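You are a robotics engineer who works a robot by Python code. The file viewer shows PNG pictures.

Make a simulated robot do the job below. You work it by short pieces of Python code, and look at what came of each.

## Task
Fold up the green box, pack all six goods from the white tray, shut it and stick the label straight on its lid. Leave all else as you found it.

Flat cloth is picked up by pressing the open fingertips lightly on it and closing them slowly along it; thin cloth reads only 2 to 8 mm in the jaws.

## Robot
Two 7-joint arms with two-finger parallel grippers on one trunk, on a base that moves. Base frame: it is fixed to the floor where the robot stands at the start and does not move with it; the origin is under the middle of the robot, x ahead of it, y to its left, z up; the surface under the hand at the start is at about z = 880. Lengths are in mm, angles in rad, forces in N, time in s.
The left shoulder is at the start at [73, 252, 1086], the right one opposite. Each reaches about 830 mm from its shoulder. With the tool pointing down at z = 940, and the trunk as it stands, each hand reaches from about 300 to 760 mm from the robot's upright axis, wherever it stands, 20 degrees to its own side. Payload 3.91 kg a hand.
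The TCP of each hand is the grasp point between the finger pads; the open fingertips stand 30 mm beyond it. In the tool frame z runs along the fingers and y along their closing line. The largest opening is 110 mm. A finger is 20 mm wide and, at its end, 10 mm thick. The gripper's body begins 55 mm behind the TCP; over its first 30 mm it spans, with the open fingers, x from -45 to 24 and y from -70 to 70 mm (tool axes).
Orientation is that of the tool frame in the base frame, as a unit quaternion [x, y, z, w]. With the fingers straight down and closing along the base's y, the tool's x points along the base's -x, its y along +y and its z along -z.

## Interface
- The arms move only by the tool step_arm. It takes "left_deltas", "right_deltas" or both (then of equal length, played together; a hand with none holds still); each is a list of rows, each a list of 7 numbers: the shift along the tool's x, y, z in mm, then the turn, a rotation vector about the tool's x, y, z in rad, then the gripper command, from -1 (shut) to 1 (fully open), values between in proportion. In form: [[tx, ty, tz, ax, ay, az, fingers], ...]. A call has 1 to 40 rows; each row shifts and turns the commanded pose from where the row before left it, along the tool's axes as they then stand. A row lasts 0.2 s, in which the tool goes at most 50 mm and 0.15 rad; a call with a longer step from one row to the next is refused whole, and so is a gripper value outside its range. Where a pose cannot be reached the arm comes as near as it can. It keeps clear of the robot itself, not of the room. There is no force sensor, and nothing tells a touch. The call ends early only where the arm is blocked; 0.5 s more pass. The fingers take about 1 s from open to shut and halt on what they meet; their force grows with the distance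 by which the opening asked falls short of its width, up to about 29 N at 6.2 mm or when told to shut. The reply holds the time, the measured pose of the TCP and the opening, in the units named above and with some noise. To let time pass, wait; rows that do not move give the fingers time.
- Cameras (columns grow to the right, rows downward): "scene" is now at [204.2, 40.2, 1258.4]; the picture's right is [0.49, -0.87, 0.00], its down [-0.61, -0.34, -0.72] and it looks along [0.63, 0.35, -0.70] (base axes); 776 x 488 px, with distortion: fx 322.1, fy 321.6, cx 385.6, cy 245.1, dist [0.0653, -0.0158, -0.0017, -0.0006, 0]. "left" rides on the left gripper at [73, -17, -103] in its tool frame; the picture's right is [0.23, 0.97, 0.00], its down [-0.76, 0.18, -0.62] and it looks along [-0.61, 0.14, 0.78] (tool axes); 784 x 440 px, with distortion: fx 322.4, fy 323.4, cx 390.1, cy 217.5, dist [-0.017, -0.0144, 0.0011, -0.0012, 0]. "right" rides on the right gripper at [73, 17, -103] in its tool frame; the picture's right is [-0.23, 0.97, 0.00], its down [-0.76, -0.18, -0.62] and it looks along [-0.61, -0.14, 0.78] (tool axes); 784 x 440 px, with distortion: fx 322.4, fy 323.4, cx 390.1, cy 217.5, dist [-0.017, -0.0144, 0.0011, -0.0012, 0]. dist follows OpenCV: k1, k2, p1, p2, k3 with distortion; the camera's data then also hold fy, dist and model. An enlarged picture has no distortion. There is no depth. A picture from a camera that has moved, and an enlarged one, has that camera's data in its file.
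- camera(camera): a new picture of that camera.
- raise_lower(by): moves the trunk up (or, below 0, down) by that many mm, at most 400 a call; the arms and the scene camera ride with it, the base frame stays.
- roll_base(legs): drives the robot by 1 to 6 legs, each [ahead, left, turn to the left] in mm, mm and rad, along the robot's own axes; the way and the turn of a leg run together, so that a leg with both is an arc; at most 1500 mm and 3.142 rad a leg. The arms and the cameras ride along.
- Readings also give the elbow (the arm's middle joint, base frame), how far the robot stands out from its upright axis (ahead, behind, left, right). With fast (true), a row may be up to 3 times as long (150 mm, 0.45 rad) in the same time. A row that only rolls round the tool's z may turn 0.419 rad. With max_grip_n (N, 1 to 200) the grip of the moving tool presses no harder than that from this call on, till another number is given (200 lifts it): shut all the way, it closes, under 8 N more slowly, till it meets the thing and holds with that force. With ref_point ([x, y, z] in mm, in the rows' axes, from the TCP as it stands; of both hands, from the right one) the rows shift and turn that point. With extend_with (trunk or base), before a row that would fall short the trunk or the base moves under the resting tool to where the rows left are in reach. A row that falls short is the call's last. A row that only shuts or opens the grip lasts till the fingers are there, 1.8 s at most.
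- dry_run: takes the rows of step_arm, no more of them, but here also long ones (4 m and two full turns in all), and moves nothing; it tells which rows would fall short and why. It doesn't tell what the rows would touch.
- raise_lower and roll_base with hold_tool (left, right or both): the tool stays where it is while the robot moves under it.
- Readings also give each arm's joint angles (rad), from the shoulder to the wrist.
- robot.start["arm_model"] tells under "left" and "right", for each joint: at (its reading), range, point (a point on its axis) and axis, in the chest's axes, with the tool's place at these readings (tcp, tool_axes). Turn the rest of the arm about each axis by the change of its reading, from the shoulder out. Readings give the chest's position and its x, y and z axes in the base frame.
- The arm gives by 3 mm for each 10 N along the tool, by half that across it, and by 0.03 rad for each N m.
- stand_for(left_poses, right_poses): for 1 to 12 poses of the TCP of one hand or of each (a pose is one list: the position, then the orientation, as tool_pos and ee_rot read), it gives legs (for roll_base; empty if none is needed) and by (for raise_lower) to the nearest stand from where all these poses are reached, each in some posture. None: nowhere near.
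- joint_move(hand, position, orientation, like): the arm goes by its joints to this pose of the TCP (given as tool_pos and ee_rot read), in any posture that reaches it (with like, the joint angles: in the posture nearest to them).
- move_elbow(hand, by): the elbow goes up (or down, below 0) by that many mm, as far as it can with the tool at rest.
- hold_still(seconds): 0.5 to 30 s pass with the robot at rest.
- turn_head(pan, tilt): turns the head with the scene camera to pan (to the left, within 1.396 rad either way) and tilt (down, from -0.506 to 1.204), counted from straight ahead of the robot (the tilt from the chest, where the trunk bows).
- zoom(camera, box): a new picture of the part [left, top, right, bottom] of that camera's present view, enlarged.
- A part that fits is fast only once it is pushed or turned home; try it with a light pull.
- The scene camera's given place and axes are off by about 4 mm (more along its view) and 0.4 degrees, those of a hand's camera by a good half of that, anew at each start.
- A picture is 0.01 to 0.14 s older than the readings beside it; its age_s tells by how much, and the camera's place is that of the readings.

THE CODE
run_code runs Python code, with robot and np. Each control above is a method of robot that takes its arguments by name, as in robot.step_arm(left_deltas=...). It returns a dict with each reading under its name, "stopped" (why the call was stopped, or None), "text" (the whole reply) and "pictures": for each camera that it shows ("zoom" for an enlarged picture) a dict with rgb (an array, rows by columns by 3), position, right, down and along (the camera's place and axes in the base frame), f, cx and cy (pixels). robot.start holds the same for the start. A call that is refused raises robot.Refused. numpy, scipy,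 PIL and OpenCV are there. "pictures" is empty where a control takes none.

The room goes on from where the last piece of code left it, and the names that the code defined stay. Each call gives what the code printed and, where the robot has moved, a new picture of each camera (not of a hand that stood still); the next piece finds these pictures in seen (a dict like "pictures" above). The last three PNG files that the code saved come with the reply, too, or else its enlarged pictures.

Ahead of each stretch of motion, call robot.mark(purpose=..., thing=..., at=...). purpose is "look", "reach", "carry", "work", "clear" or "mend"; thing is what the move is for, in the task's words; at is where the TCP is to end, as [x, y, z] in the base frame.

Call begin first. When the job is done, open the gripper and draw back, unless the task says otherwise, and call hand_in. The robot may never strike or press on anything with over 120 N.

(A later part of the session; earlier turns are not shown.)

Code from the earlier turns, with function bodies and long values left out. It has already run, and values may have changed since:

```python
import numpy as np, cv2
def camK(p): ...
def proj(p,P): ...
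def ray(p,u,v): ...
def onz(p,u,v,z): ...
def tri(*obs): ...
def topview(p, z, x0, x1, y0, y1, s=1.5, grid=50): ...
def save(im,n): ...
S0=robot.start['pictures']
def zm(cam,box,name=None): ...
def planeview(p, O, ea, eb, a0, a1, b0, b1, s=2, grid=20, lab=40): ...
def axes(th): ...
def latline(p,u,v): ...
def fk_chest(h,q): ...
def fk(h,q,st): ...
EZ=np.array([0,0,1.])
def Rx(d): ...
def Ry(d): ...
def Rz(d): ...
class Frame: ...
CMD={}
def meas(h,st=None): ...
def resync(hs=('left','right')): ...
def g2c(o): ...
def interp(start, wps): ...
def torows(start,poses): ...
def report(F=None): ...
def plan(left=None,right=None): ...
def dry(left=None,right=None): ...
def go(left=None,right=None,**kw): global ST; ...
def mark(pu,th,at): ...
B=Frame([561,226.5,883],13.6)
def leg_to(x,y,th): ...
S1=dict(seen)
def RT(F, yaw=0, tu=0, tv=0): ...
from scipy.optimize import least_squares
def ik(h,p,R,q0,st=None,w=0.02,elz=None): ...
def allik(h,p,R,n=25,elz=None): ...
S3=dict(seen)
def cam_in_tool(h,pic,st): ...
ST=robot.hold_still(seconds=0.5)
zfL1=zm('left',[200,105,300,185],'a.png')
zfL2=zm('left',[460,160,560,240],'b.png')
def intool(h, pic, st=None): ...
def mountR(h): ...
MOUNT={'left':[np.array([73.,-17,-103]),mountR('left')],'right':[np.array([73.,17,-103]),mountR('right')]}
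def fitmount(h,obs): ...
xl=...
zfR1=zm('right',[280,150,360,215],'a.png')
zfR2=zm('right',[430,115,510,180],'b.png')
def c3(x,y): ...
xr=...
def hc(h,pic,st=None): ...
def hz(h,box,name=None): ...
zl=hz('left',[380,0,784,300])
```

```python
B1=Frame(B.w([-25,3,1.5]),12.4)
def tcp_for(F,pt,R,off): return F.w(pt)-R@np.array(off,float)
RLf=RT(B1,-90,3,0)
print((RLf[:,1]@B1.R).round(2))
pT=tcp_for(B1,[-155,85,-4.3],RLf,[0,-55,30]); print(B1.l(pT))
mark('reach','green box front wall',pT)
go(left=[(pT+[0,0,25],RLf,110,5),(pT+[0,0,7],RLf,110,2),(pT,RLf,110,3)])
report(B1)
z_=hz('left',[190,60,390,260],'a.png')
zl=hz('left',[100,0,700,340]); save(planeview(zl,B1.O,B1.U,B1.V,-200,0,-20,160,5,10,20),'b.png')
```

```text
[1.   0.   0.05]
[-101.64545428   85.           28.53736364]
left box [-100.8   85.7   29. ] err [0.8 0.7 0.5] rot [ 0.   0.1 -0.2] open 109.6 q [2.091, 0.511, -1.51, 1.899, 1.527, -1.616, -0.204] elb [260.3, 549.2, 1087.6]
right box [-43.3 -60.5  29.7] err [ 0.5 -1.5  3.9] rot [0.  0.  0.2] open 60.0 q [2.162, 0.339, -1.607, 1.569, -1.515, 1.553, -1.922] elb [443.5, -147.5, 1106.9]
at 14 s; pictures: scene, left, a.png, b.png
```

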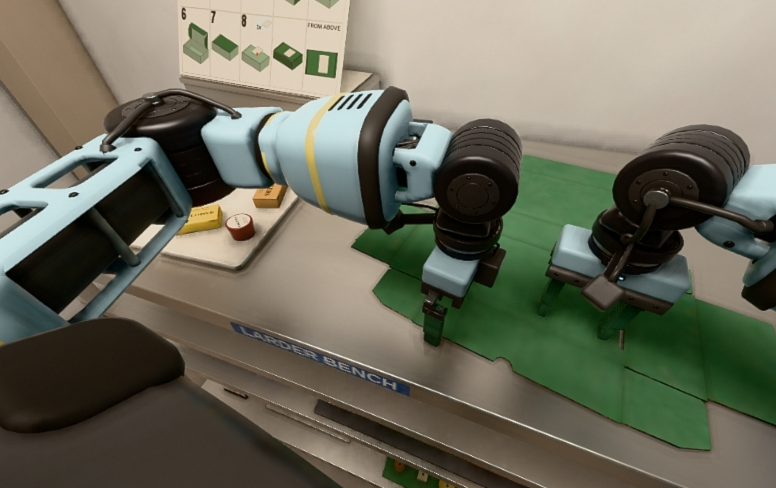

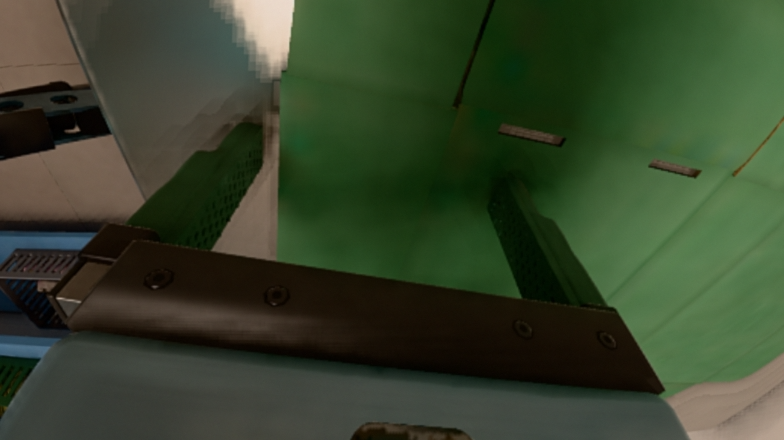

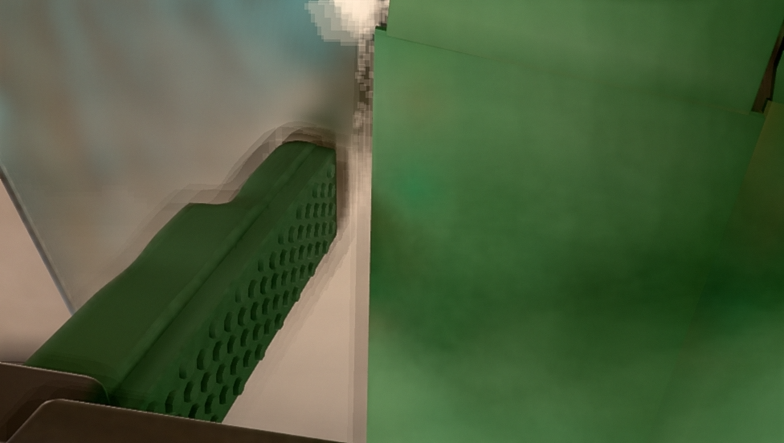

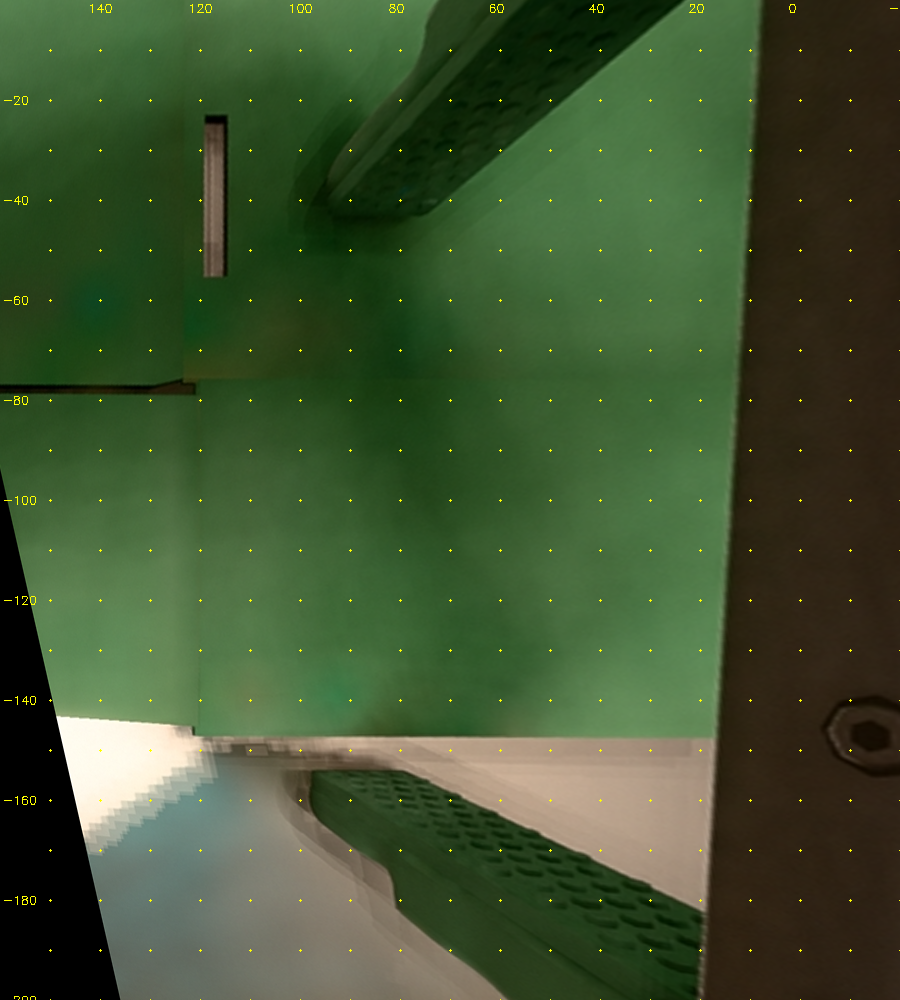

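```python
mark('look','folding instructions',meas('left')[0])
ST=robot.turn_head(pan=0.7,tilt=0.3)
pic=robot.camera(camera='scene')['pictures']['scene']; S4=pic
uv=proj(pic,[onz(S1['scene'],340,96,1000),onz(S1['scene'],180,78,1000)]); print(uv)
save(pic['rgb'],'a.png')
```

```text
[[410.44001397 278.4317706 ]
 [284.69891332 256.5877163 ]]
at 15 s; pictures: scene, a.png
```

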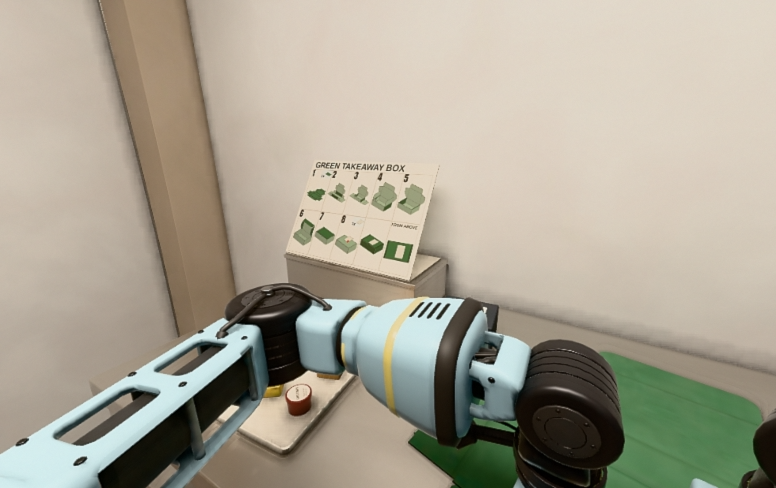

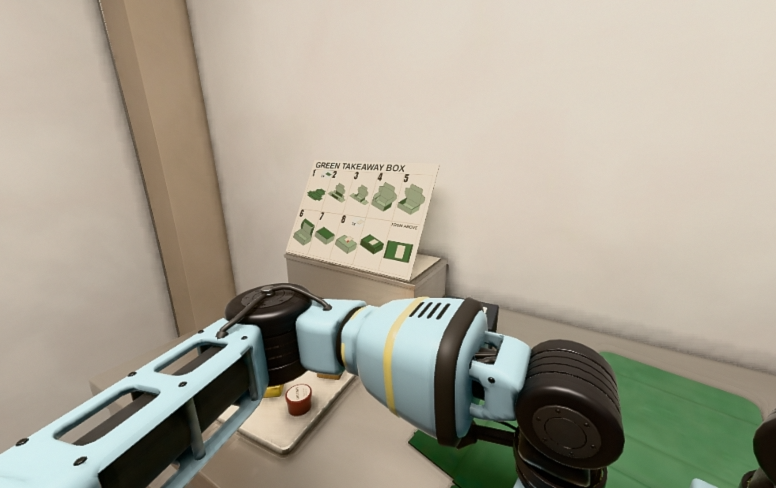

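```python
zP1=zm('scene',[300,155,440,230],'a.png')
zP2=zm('scene',[283,203,423,283],'b.png')
zP3=zm('scene',[360,220,430,275],'c.png')
```

```text
at 15 s; pictures: a.png, b.png, c.png
```

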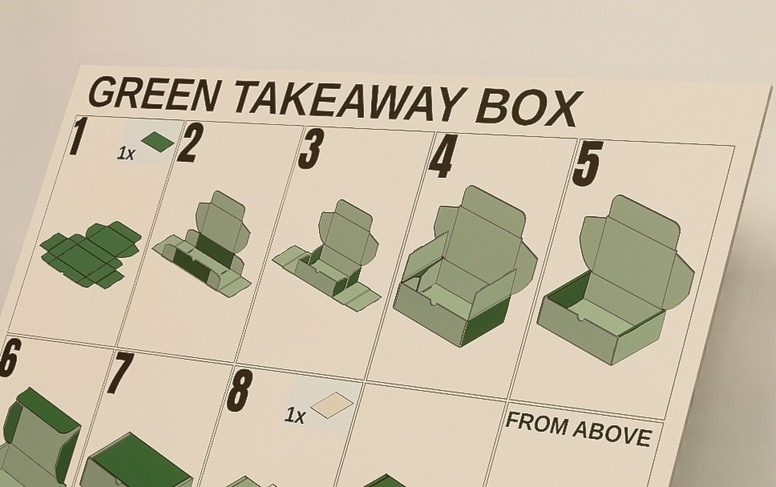

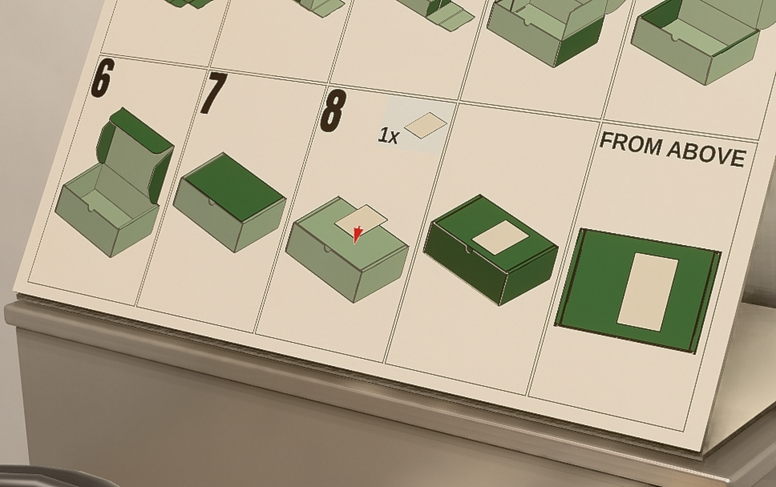

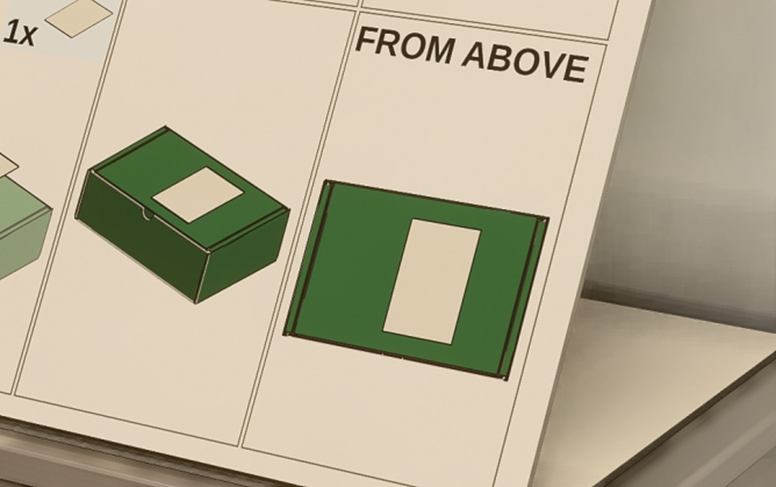

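```python
Hm=cv2.getPerspectiveTransform(np.float32([[326,180],[549,217],[507,380],[283,334]]),np.float32([[80,124],[80,-124],[-80,-124],[-80,124]]))
print('label on lid (u,v):',cv2.perspectiveTransform(np.float32([[[413,218],[480,230],[450,344],[382,331]]]),Hm).round(1))
mark('look','green box',meas('left')[0])
ST=robot.turn_head(pan=0.05,tilt=0.85)
p0=CMD['left'][0].copy(); dU=B1.U
mark('work','green box front wall',p0+dU*6+EZ*26)
go(left=[(p0+dU*3.5-EZ*1.0,RLf,110,1),(p0+dU*3.5-EZ*1.0,RLf,0,1),(p0+dU*3.5-EZ*1.0,RLf,0,1),(p0+dU*3.5+EZ*3,RLf,0,4),(p0+dU*6+EZ*26,RLf,0,5)],max_grip_n=5)
report(B1); print(ST['clock'])
```

```text
label on lid (u,v): [[[ 56.8  17.3]
  [ 56.3 -56.7]
  [-57.3 -56.8]
  [-57.9  17.8]]]
left box [-95.8  87.3  55.7] err [-0.1  2.3  1.2] rot [-0.2 -0.1  0. ] open 13.4 q [2.122, 0.506, -1.468, 1.874, 1.567, -1.658, -0.218] elb [260.1, 549.1, 1097.6]
right box [-42.5 -60.8  29.7] err [ 1.2 -1.9  3.9] rot [0.  0.  0.2] open 60.0 q [2.164, 0.339, -1.607, 1.569, -1.517, 1.553, -1.922] elb [443.5, -147.5, 1106.9]
24.4
at 24 s; pictures: scene, left
```

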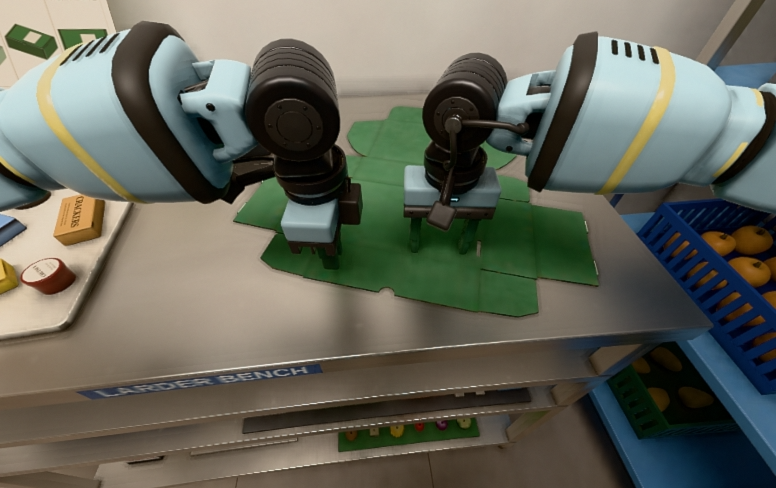

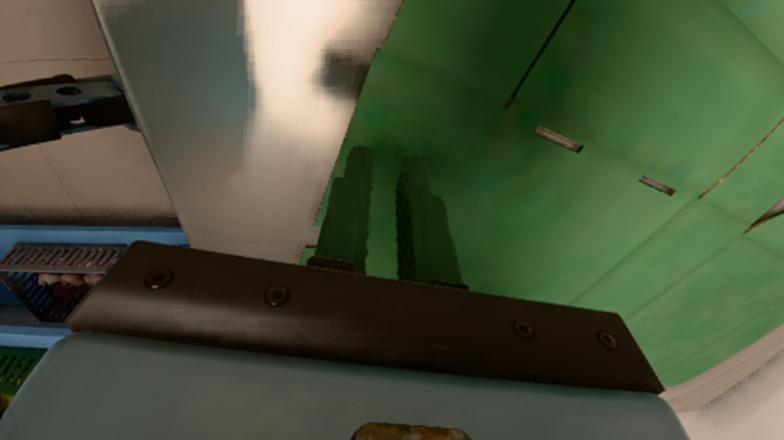

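```python
S5=dict(seen)
zs=zm('scene',[220,90,620,340])
save(planeview(zs,B1.O,B1.U,B1.V,-260,400,-300,320,1.5),'a.png')
pr=hc('right',robot.camera(camera='right')['pictures']['right'])
save(planeview(pr,B1.O,B1.U,B1.V,-140,120,-280,200,2.5),'b.png')
save(planeview(hc('left',S5['left']),B1.O,B1.U,B1.V,-180,140,-20,220,3),'c.png')
```

```text
at 25 s; pictures: a.png, b.png, c.png
```

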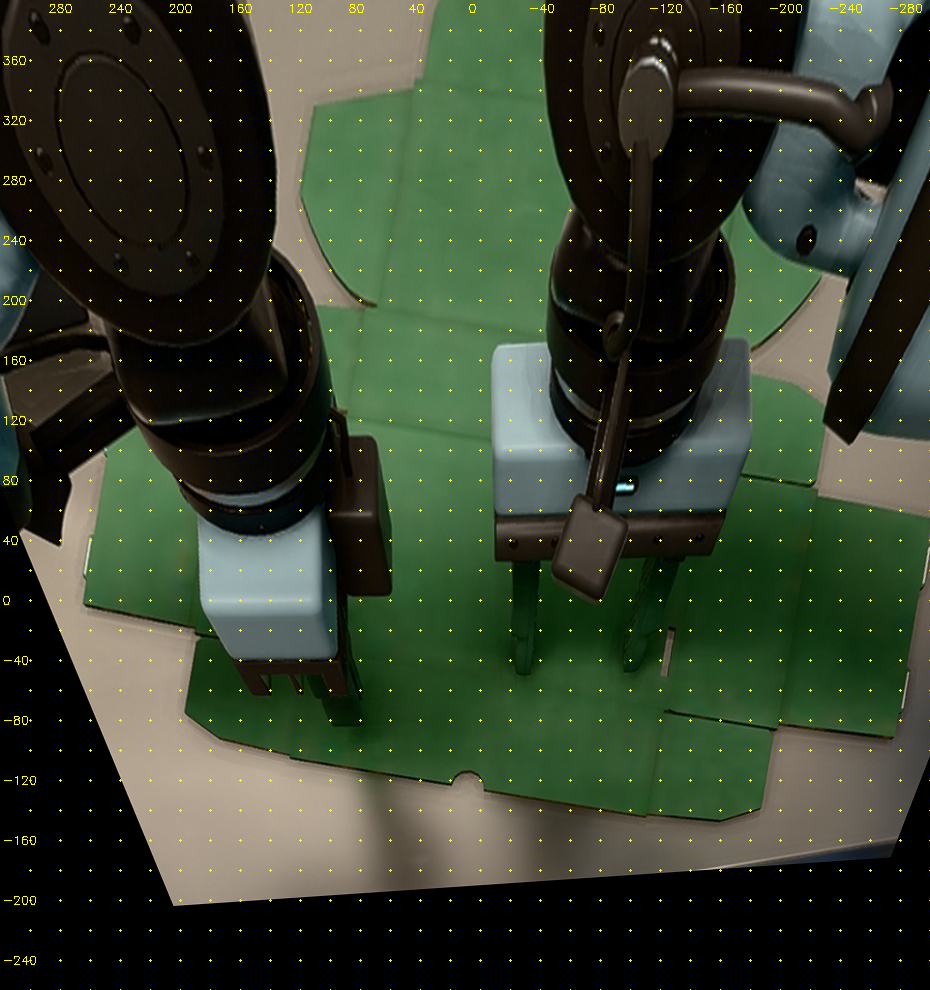

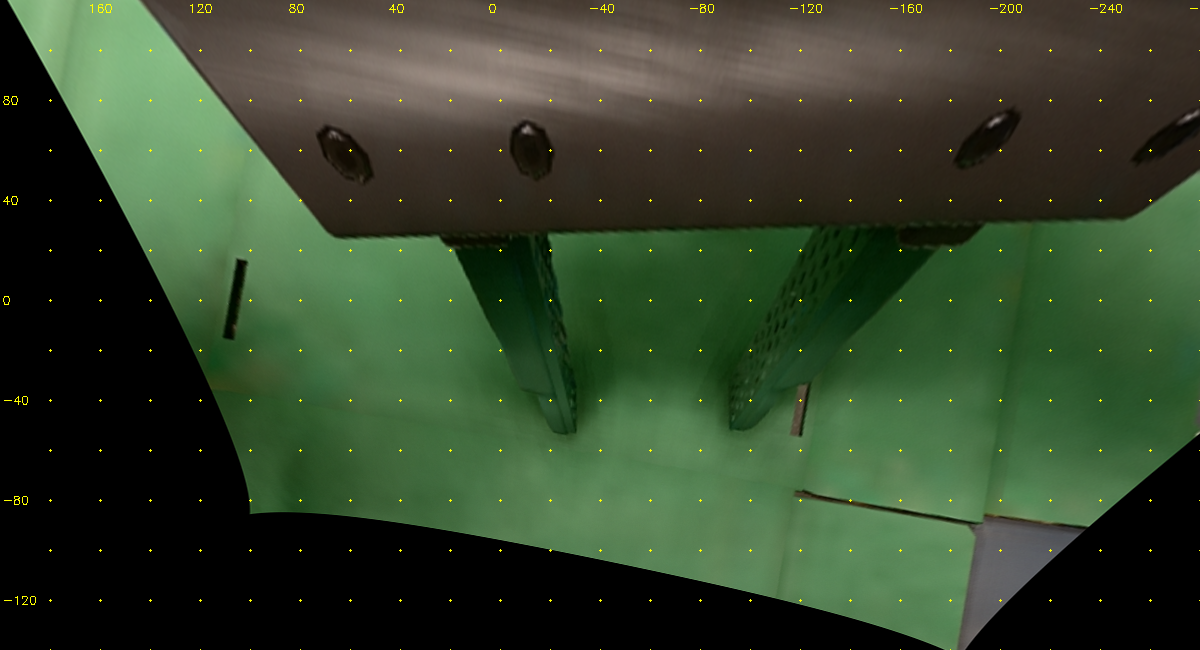

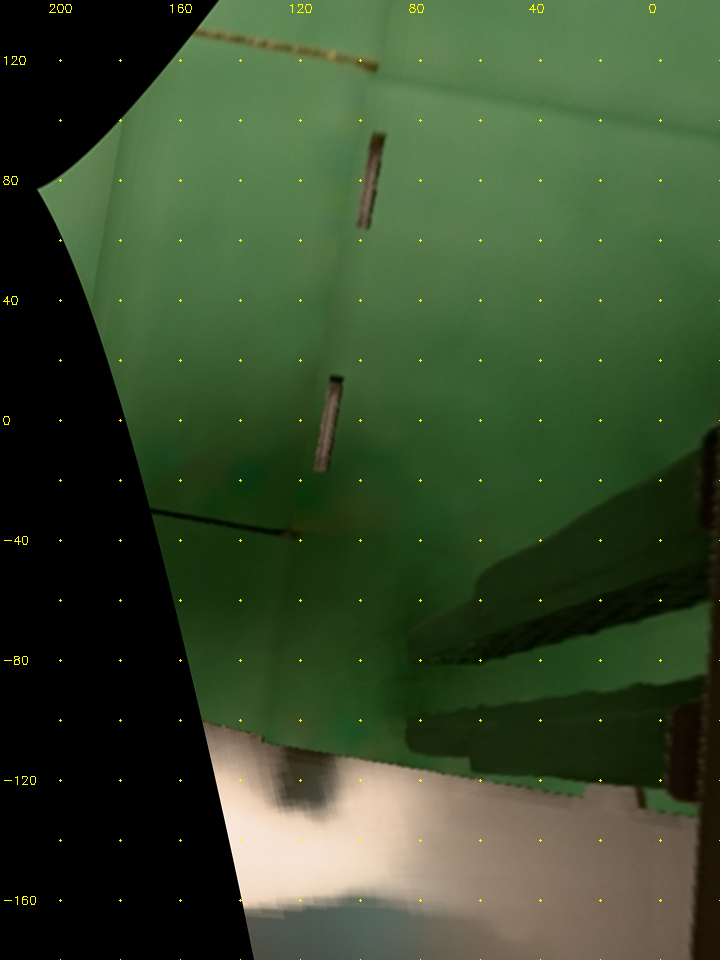

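```python
B2=Frame(B1.w([19.5,-12,0]),2.6)
mark('mend','green box',B2.w([45,-20,28]))
p,R,g=CMD['right']
go(right=[(p+EZ*2,R,g,1)],max_grip_n=200)
report(B1)
z_=zm('right',[280,150,360,215],'a.png')
```

```text
left box [-95.3  84.8  54.9] err [ 0.3 -0.2  0.4] rot [-0.1 -0.   0. ] open 0.0 q [2.122, 0.503, -1.466, 1.873, 1.567, -1.66, -0.218] elb [259.9, 550.0, 1096.4]
right box [-44.1 -59.7  28.7] err [-0.4 -0.7  0.9] rot [0.  0.  0.2] open 59.8 q [2.164, 0.337, -1.607, 1.567, -1.515, 1.555, -1.918] elb [445.8, -142.9, 1104.5]
at 26 s; pictures: scene, left, a.png
```

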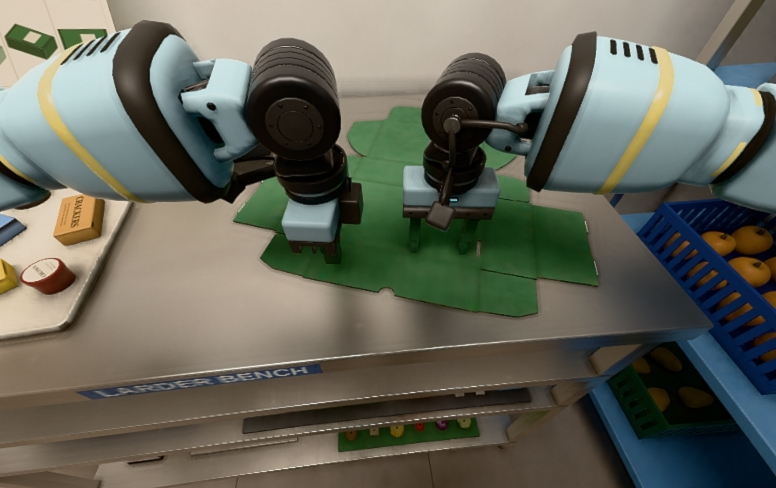

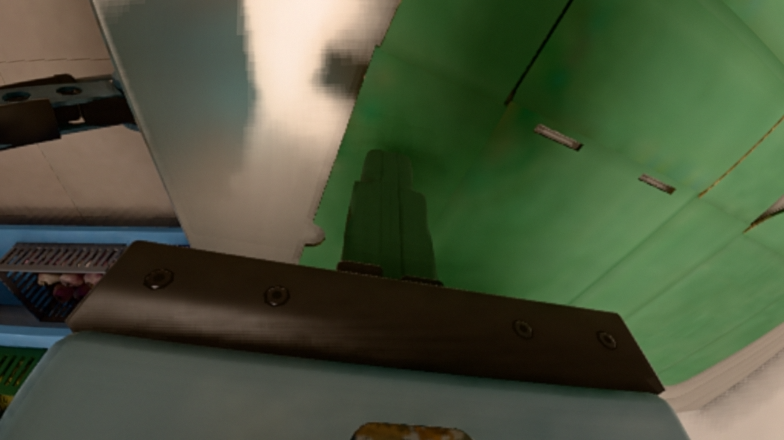

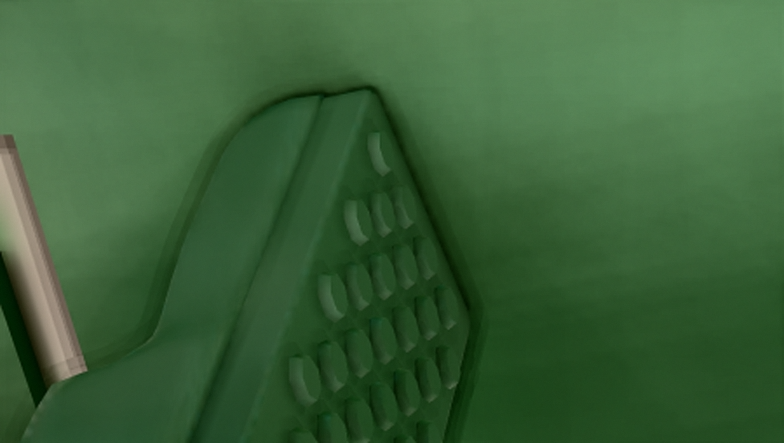

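```python
B2=Frame(B1.w([20,-12.5,-0.8]),2.6)
RH=RT(B2,15); RLf=RT(B2,-90,3,0)
pT=tcp_for(B2,[-153.5,65,-4.3],RLf,[0,-55,30])
pr_,Rr_,_=CMD['right']
Rw=[(pr_+EZ*12,Rr_,70,1),(B2.w([50,-30,42]),RH,110,4),(B2.w([52,-30,31]),RH,110,1),(B2.w([52,-30,22.5]),RH,110,2)]
Lw=[(pT+[0,0,22],RLf,110,5),(pT+[0,0,7],RLf,110,2),(pT,RLf,110,2)]
dry(Lw,Rw)
dry(Lw+[(pT+B2.U*22+EZ*54,RLf,0,5)],Rw)
```

```text
rows 9 | every row is in reach
rows 14 | every row is in reach
at 26 s; pictures: scene
```

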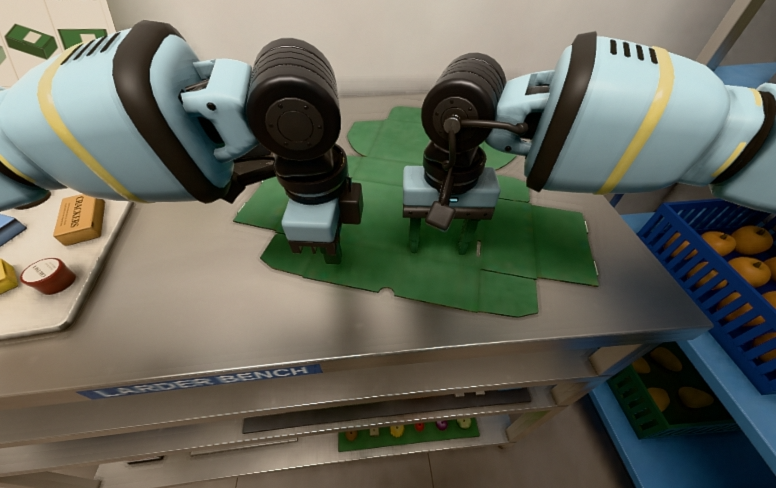

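```python
mark('mend','green box front wall',pT)
Lw=[(pT+[0,0,22],RLf,110,6),(pT+[0,0,7],RLf,110,2),(pT,RLf,110,2)]
go(Lw,Rw,max_grip_n=200)
report(B2)
zl=hz('left',[100,0,700,340]); save(planeview(zl,B2.O,B2.U,B2.V,-200,0,-20,160,5,10,20),'b.png')
```

```text
left box [-100.4   64.    29.2] err [-0.3 -1.   0.7] rot [0.  0.2 0.1] open 110.1 q [2.103, 0.433, -1.51, 1.738, 1.532, -1.607, -0.454] elb [273.9, 531.2, 1083.3]
right box [ 54.4 -31.7  28.8] err [ 2.4 -1.7  6.3] rot [ 0.1 -0.2  0. ] open 109.7 q [2.152, 0.091, -1.593, 0.913, -1.527, 1.58, -2.395] elb [433.8, -67.0, 1094.9]
at 29 s; pictures: scene, right, left, b.png
```

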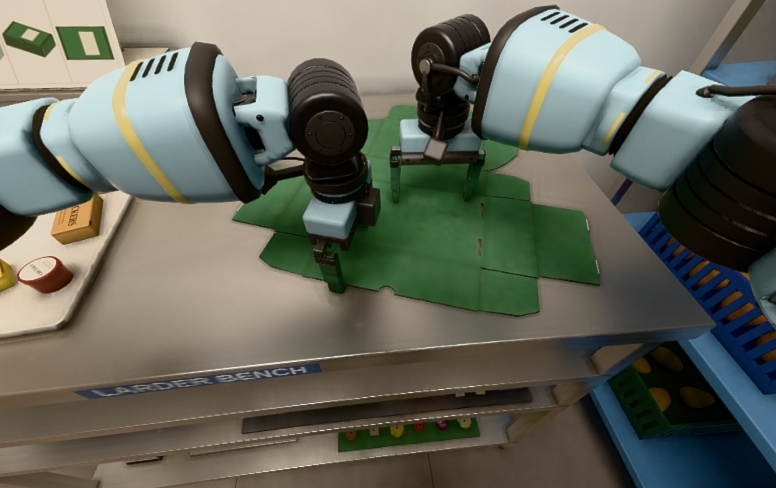

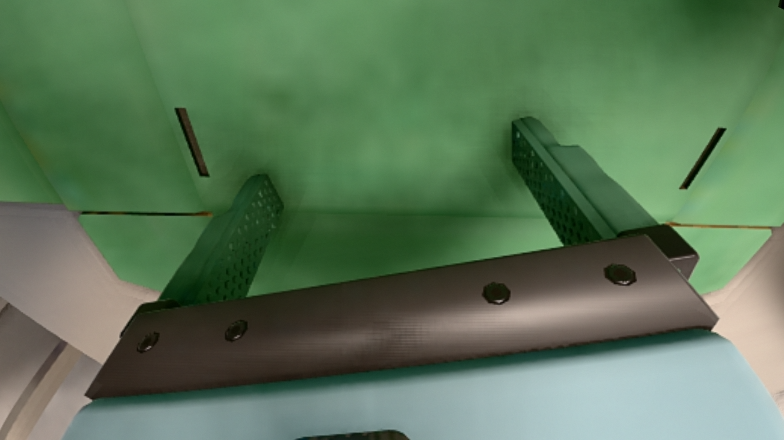

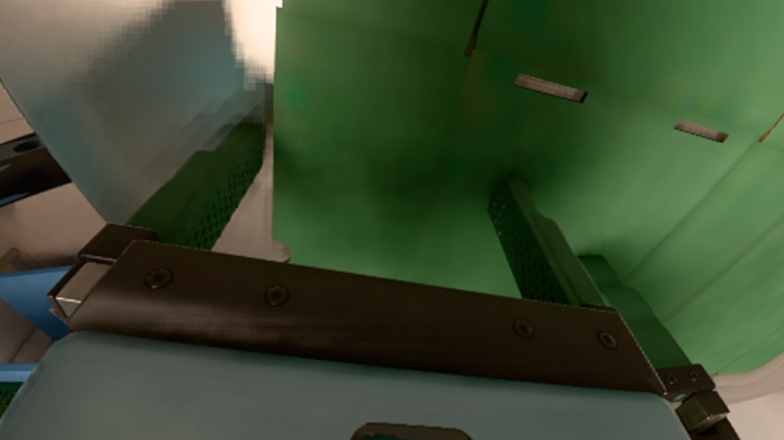

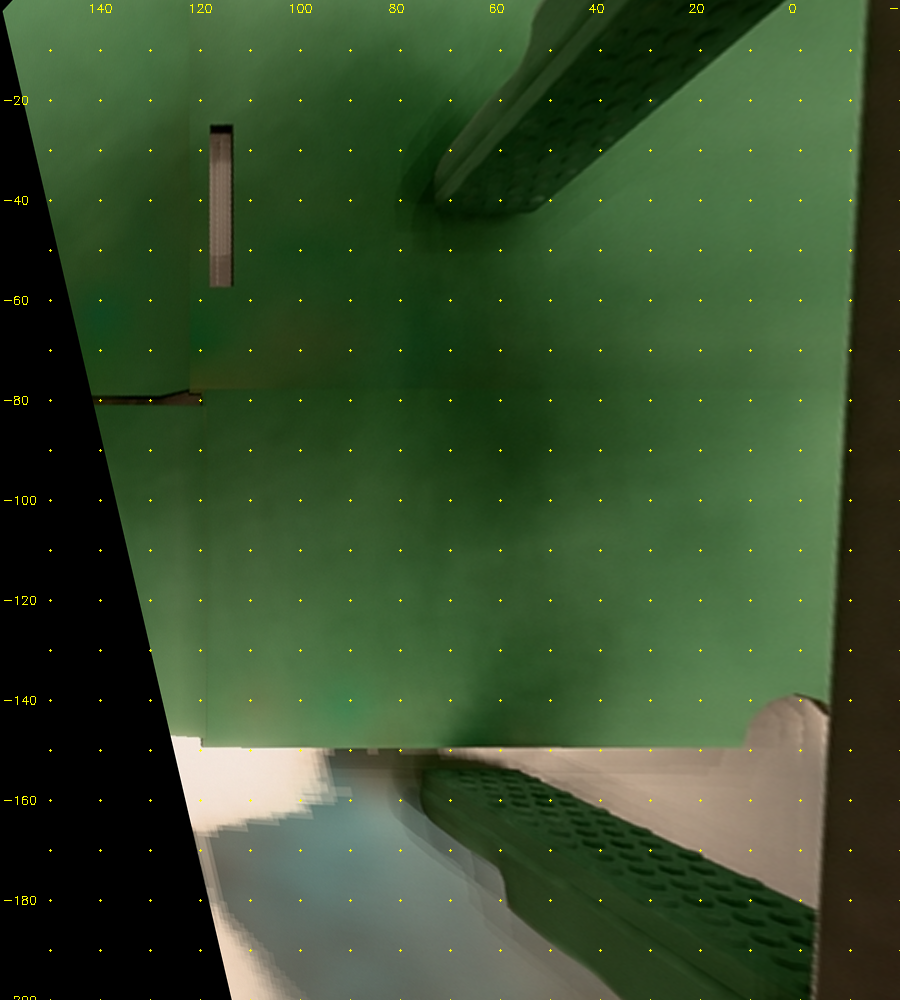

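```python
def arcpt(th,hu=-77.5,r=68.8,v=65):
    t=np.radians(th); return [hu-r*np.cos(t)-2*np.sin(t),v,-2.7+71.8*np.sin(t)+1.0*(1-np.cos(t))]
off=[0,-55,30]
Lw=[(tcp_for(B2,[-149.3,65,-4.0],RLf,off),RLf,110,1),(tcp_for(B2,[-146.2,65,-3.6],RLf,off),RLf,110,2)]
for th in(2,6,12,20,29,38,47,55): Lw.append((tcp_for(B2,arcpt(th),RLf,off),RLf,110,1))
mark('work','green box front wall',Lw[-1][0])
go(Lw); report(B2)
```

```text
left box [-66.   66.8  89. ] err [-0.8  1.8 -0.4] rot [0.  0.2 0.1] open 110.1 q [2.176, 0.365, -1.454, 1.557, 1.597, -1.688, -0.56] elb [286.1, 512.6, 1115.5]
right box [ 54.9 -31.7  28.8] err [ 2.9 -1.7  6.3] rot [ 0.  -0.2 -0.1] open 109.6 q [2.14, 0.089, -1.597, 0.906, -1.531, 1.573, -2.395] elb [432.7, -66.3, 1099.3]
at 31 s; pictures: scene, left
```

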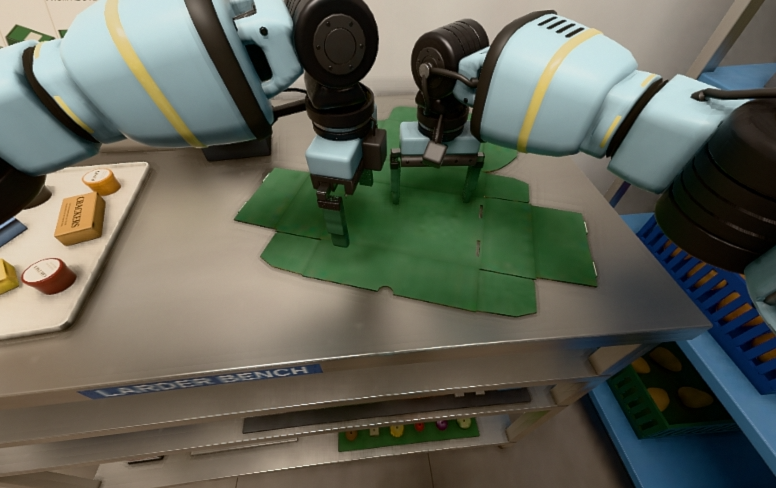

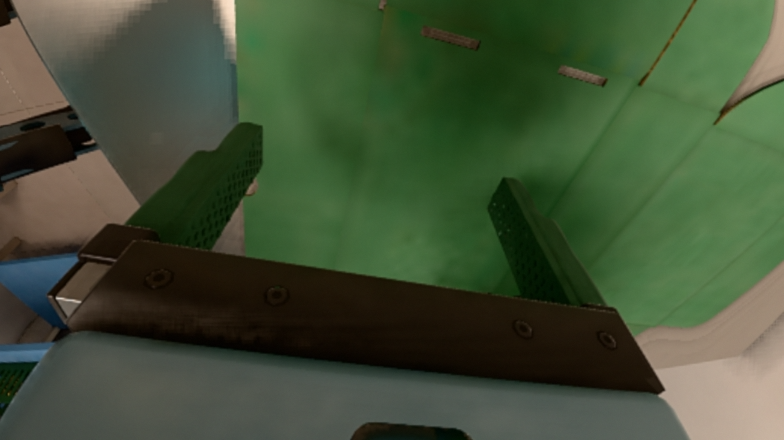

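```python
S6=dict(seen)
zl=hz('left',[100,0,784,385]); save(planeview(zl,B2.O,B2.U,B2.V,-200,100,-60,160,4,10,20),'b.png')
zs=zm('scene',[230,200,560,330],'a.png')
pr=hc('right',robot.camera(camera='right')['pictures']['right']); save(pr['rgb'],'c.png')
```

```text
at 31 s; pictures: b.png, a.png, c.png
```

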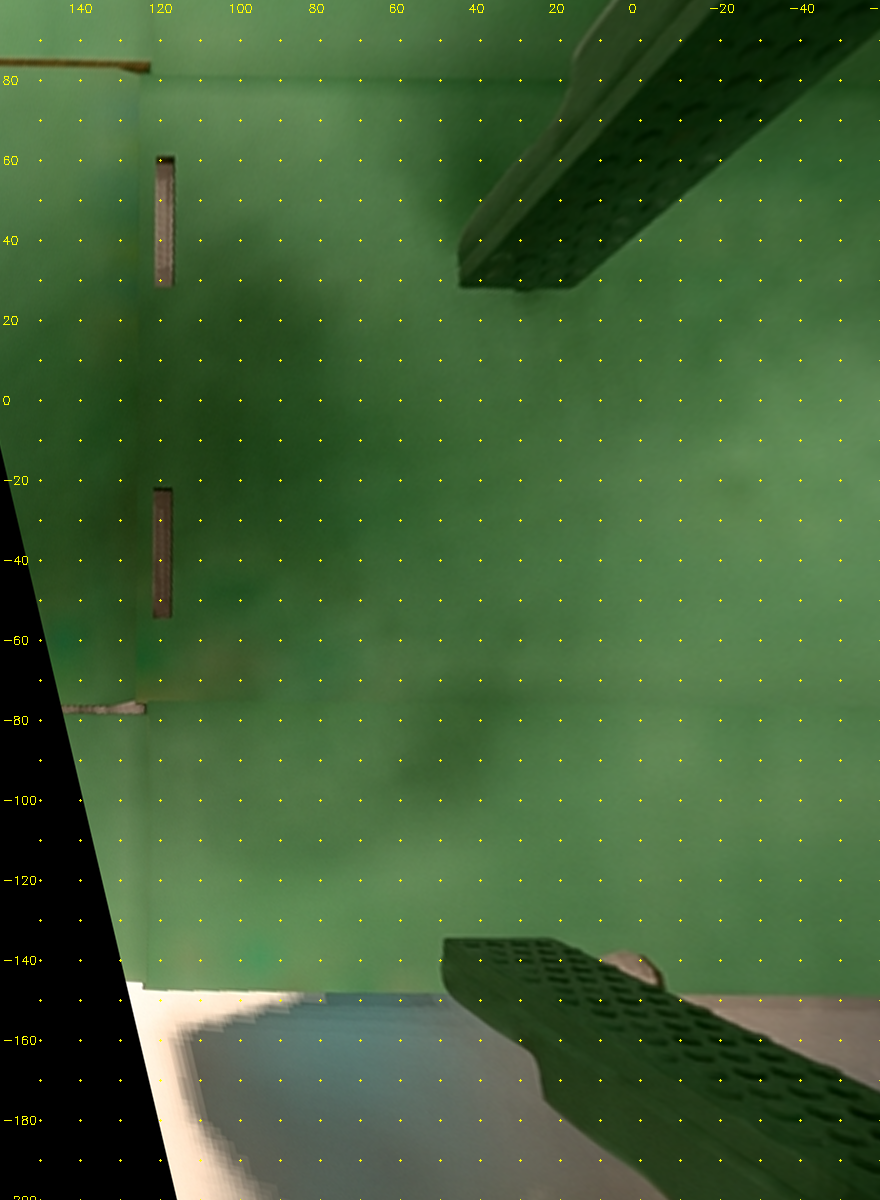

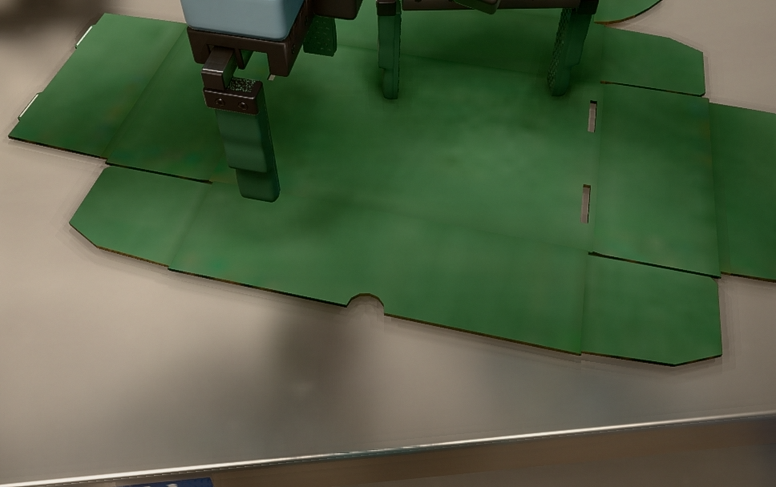

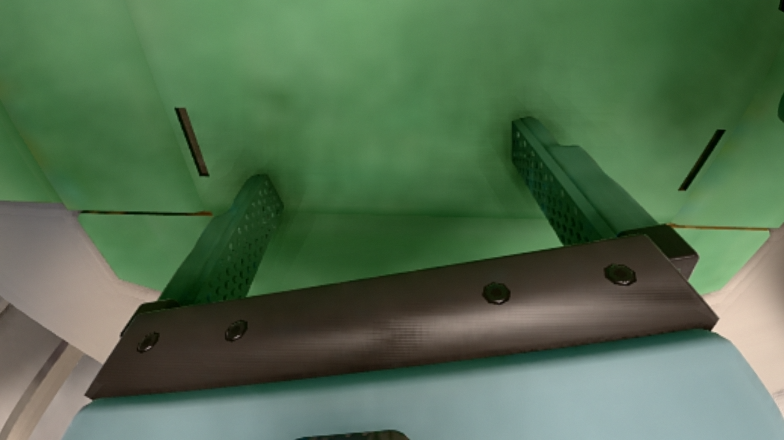

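```python
B2=Frame(B2.w([1.2,1.5,0]),2.15)
RLf=RT(B2,-90,3,0)
pT=tcp_for(B2,[-153,60,-4.3],RLf,off)
mark('mend','green box front wall',pT)
go([(pT+[0,0,25],RLf,110,3),(pT+[0,0,7],RLf,110,1),(pT,RLf,110,2)])
mark('work','green box front wall',pT+EZ*8)
go([(pT,RLf,88,1)],max_grip_n=5)
report(B2)
z_=hz('left',[190,60,390,260],'a.png')
```

```text
left box [-101.8   59.7   29.6] err [-2.1 -0.3  1.1] rot [-0.1  0.7 -0.4] open 92.2 q [2.094, 0.424, -1.513, 1.724, 1.534, -1.606, -0.475] elb [275.6, 527.8, 1085.8]
right box [ 53.4 -33.1  28.4] err [ 2.3 -2.   5.9] rot [ 0.1 -0.2 -0.1] open 109.7 q [2.143, 0.091, -1.597, 0.908, -1.531, 1.573, -2.396] elb [433.0, -65.3, 1099.3]
at 38 s; pictures: scene, left, a.png
```

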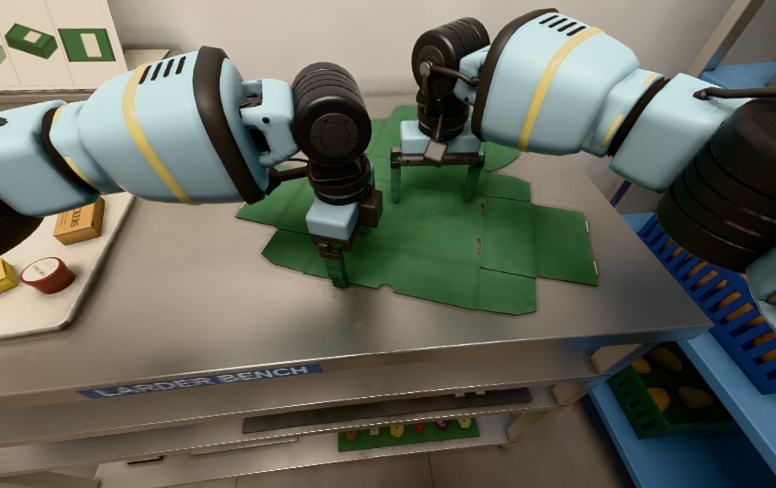

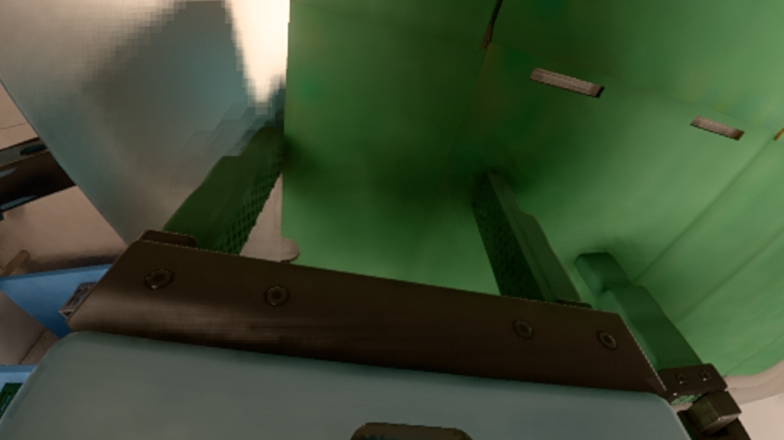

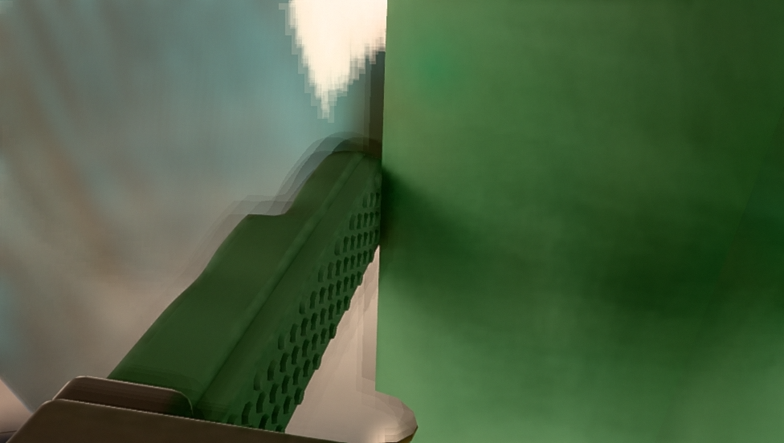

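```python
go([(pT+EZ*8,RLf,84,3)])
report(B2)
z_=hz('left',[190,60,390,260],'a.png')
zs=zm('scene',[280,240,420,320],'b.png')
```

```text
left box [-102.3   60.2   33.4] err [-2.6  0.2 -3.1] rot [0.  0.2 0.1] open 84.9 q [2.103, 0.428, -1.506, 1.733, 1.536, -1.613, -0.461] elb [275.2, 527.9, 1090.5]
right box [ 53.7 -33.   28.5] err [ 2.6 -1.9  6. ] rot [ 0.1 -0.2 -0.1] open 109.6 q [2.143, 0.091, -1.595, 0.908, -1.531, 1.573, -2.396] elb [433.0, -65.3, 1099.3]
at 39 s; pictures: scene, left, a.png, b.png
```

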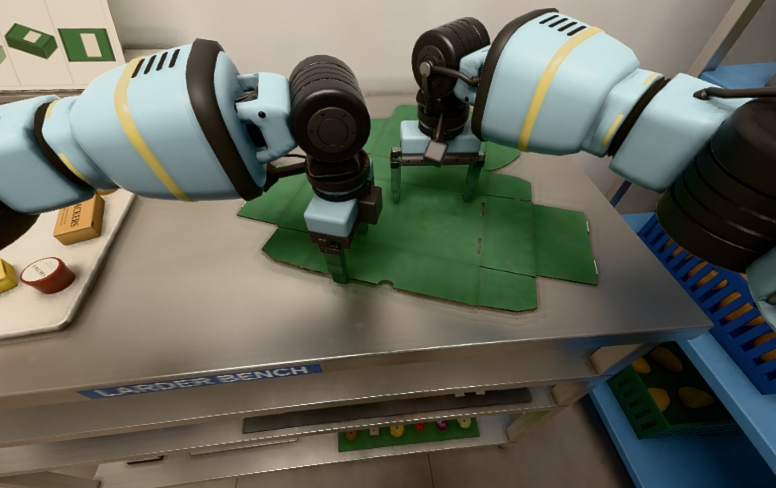

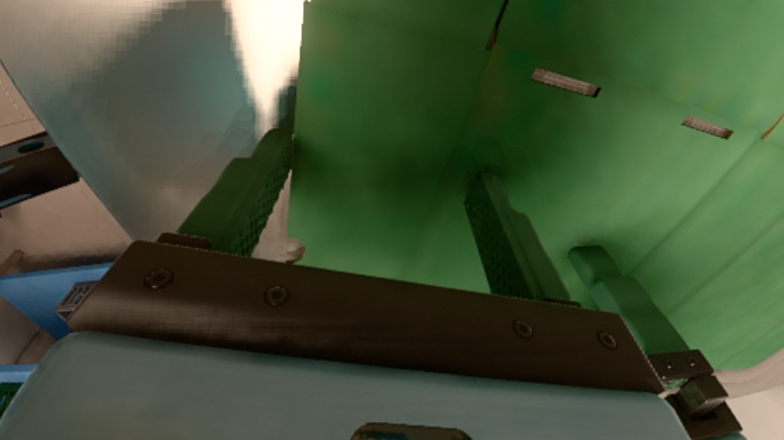

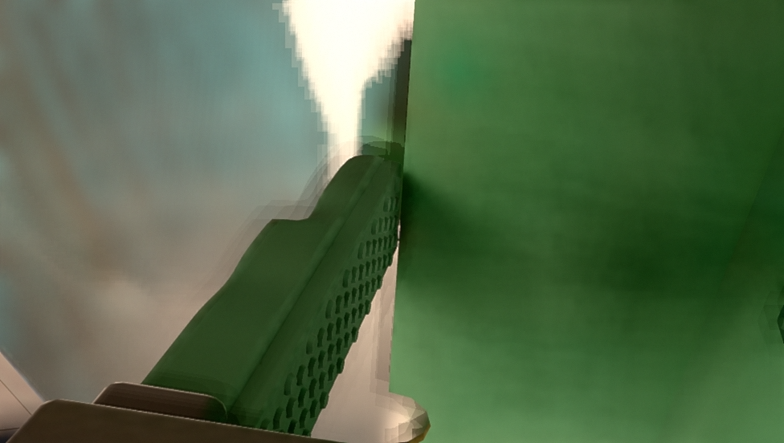

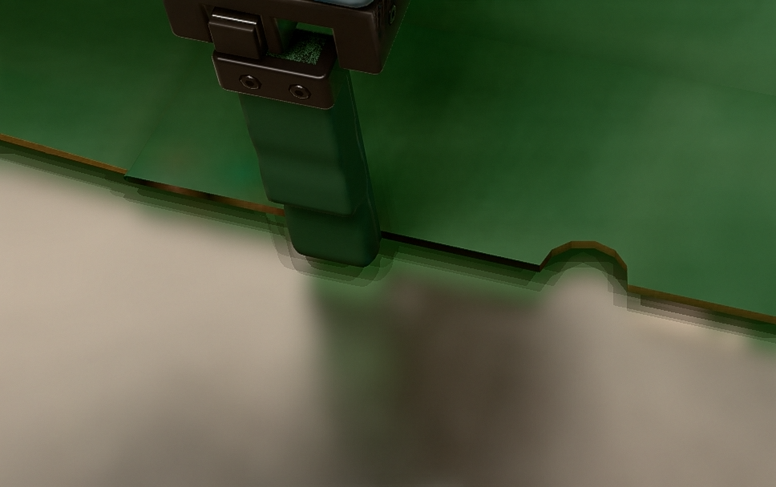

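```python
p0=CMD['left'][0].copy(); t0=np.radians(4.5); Lw=[]
for k,th in enumerate((10,18,27,36,44,51,56)):
    t=np.radians(th); Lw.append((p0+B2.U*(71.8*(np.cos(t0)-np.cos(t))+2*np.sin(t)*-1-0.4*k)+EZ*(71.8*(np.sin(t)-np.sin(t0))-0.25*k),RLf,60,1))
CMD['left'][2]=60.
mark('work','green box front wall',Lw[-1][0])
go(Lw); report(B2)
```

```text
left box [-73.2  60.   89.1] err [-1.   0.   0.2] rot [-0.1  0.  -0.4] open 61.7 q [2.178, 0.368, -1.443, 1.583, 1.599, -1.693, -0.55] elb [284.7, 511.7, 1114.0]
right box [ 53.8 -32.9  28.4] err [ 2.7 -1.8  5.9] rot [ 0.  -0.2 -0.1] open 109.7 q [2.145, 0.091, -1.597, 0.908, -1.531, 1.573, -2.396] elb [433.0, -65.3, 1099.3]
at 41 s; pictures: scene, left
```

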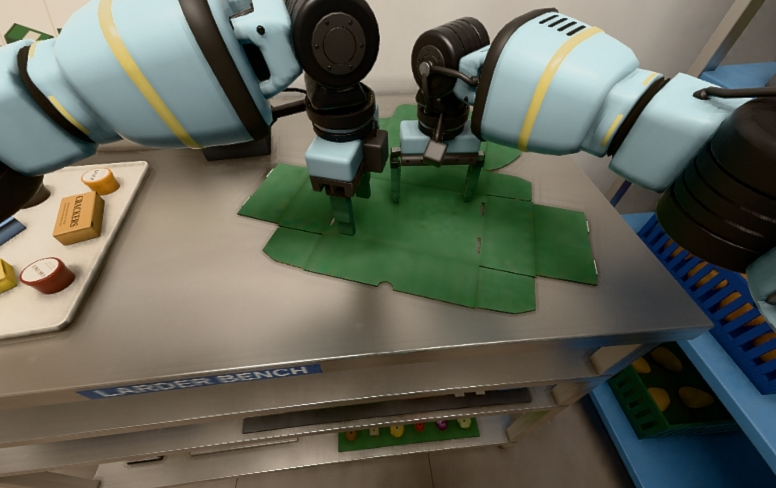

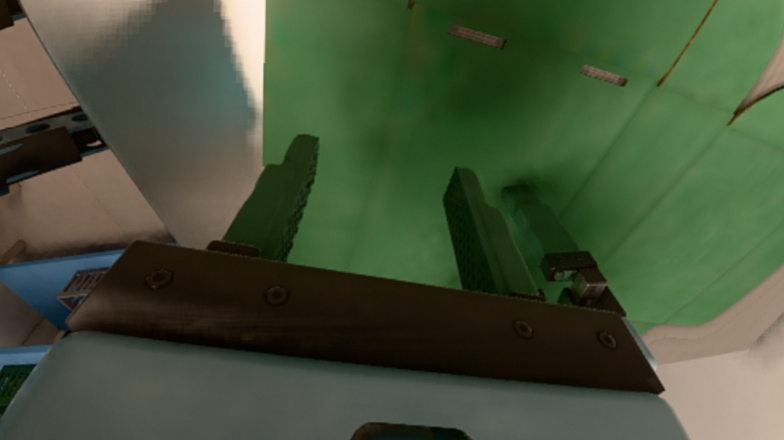

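```python
def camcmd(h,pic):
    p,R=meas(h); p=(p+CMD[h][0])/2
    q=dict(pic); q['position']=p+R@MOUNT[h][0]; q['right'],q['down'],q['along']=MOUNT[h][1]@R.T; return q
zl=camcmd('left',zm('left',[100,0,784,385])); save(planeview(zl,B2.O,B2.U,B2.V,-200,100,-60,160,4,10,20),'b.png')
```

```text
at 41 s; pictures: b.png
```

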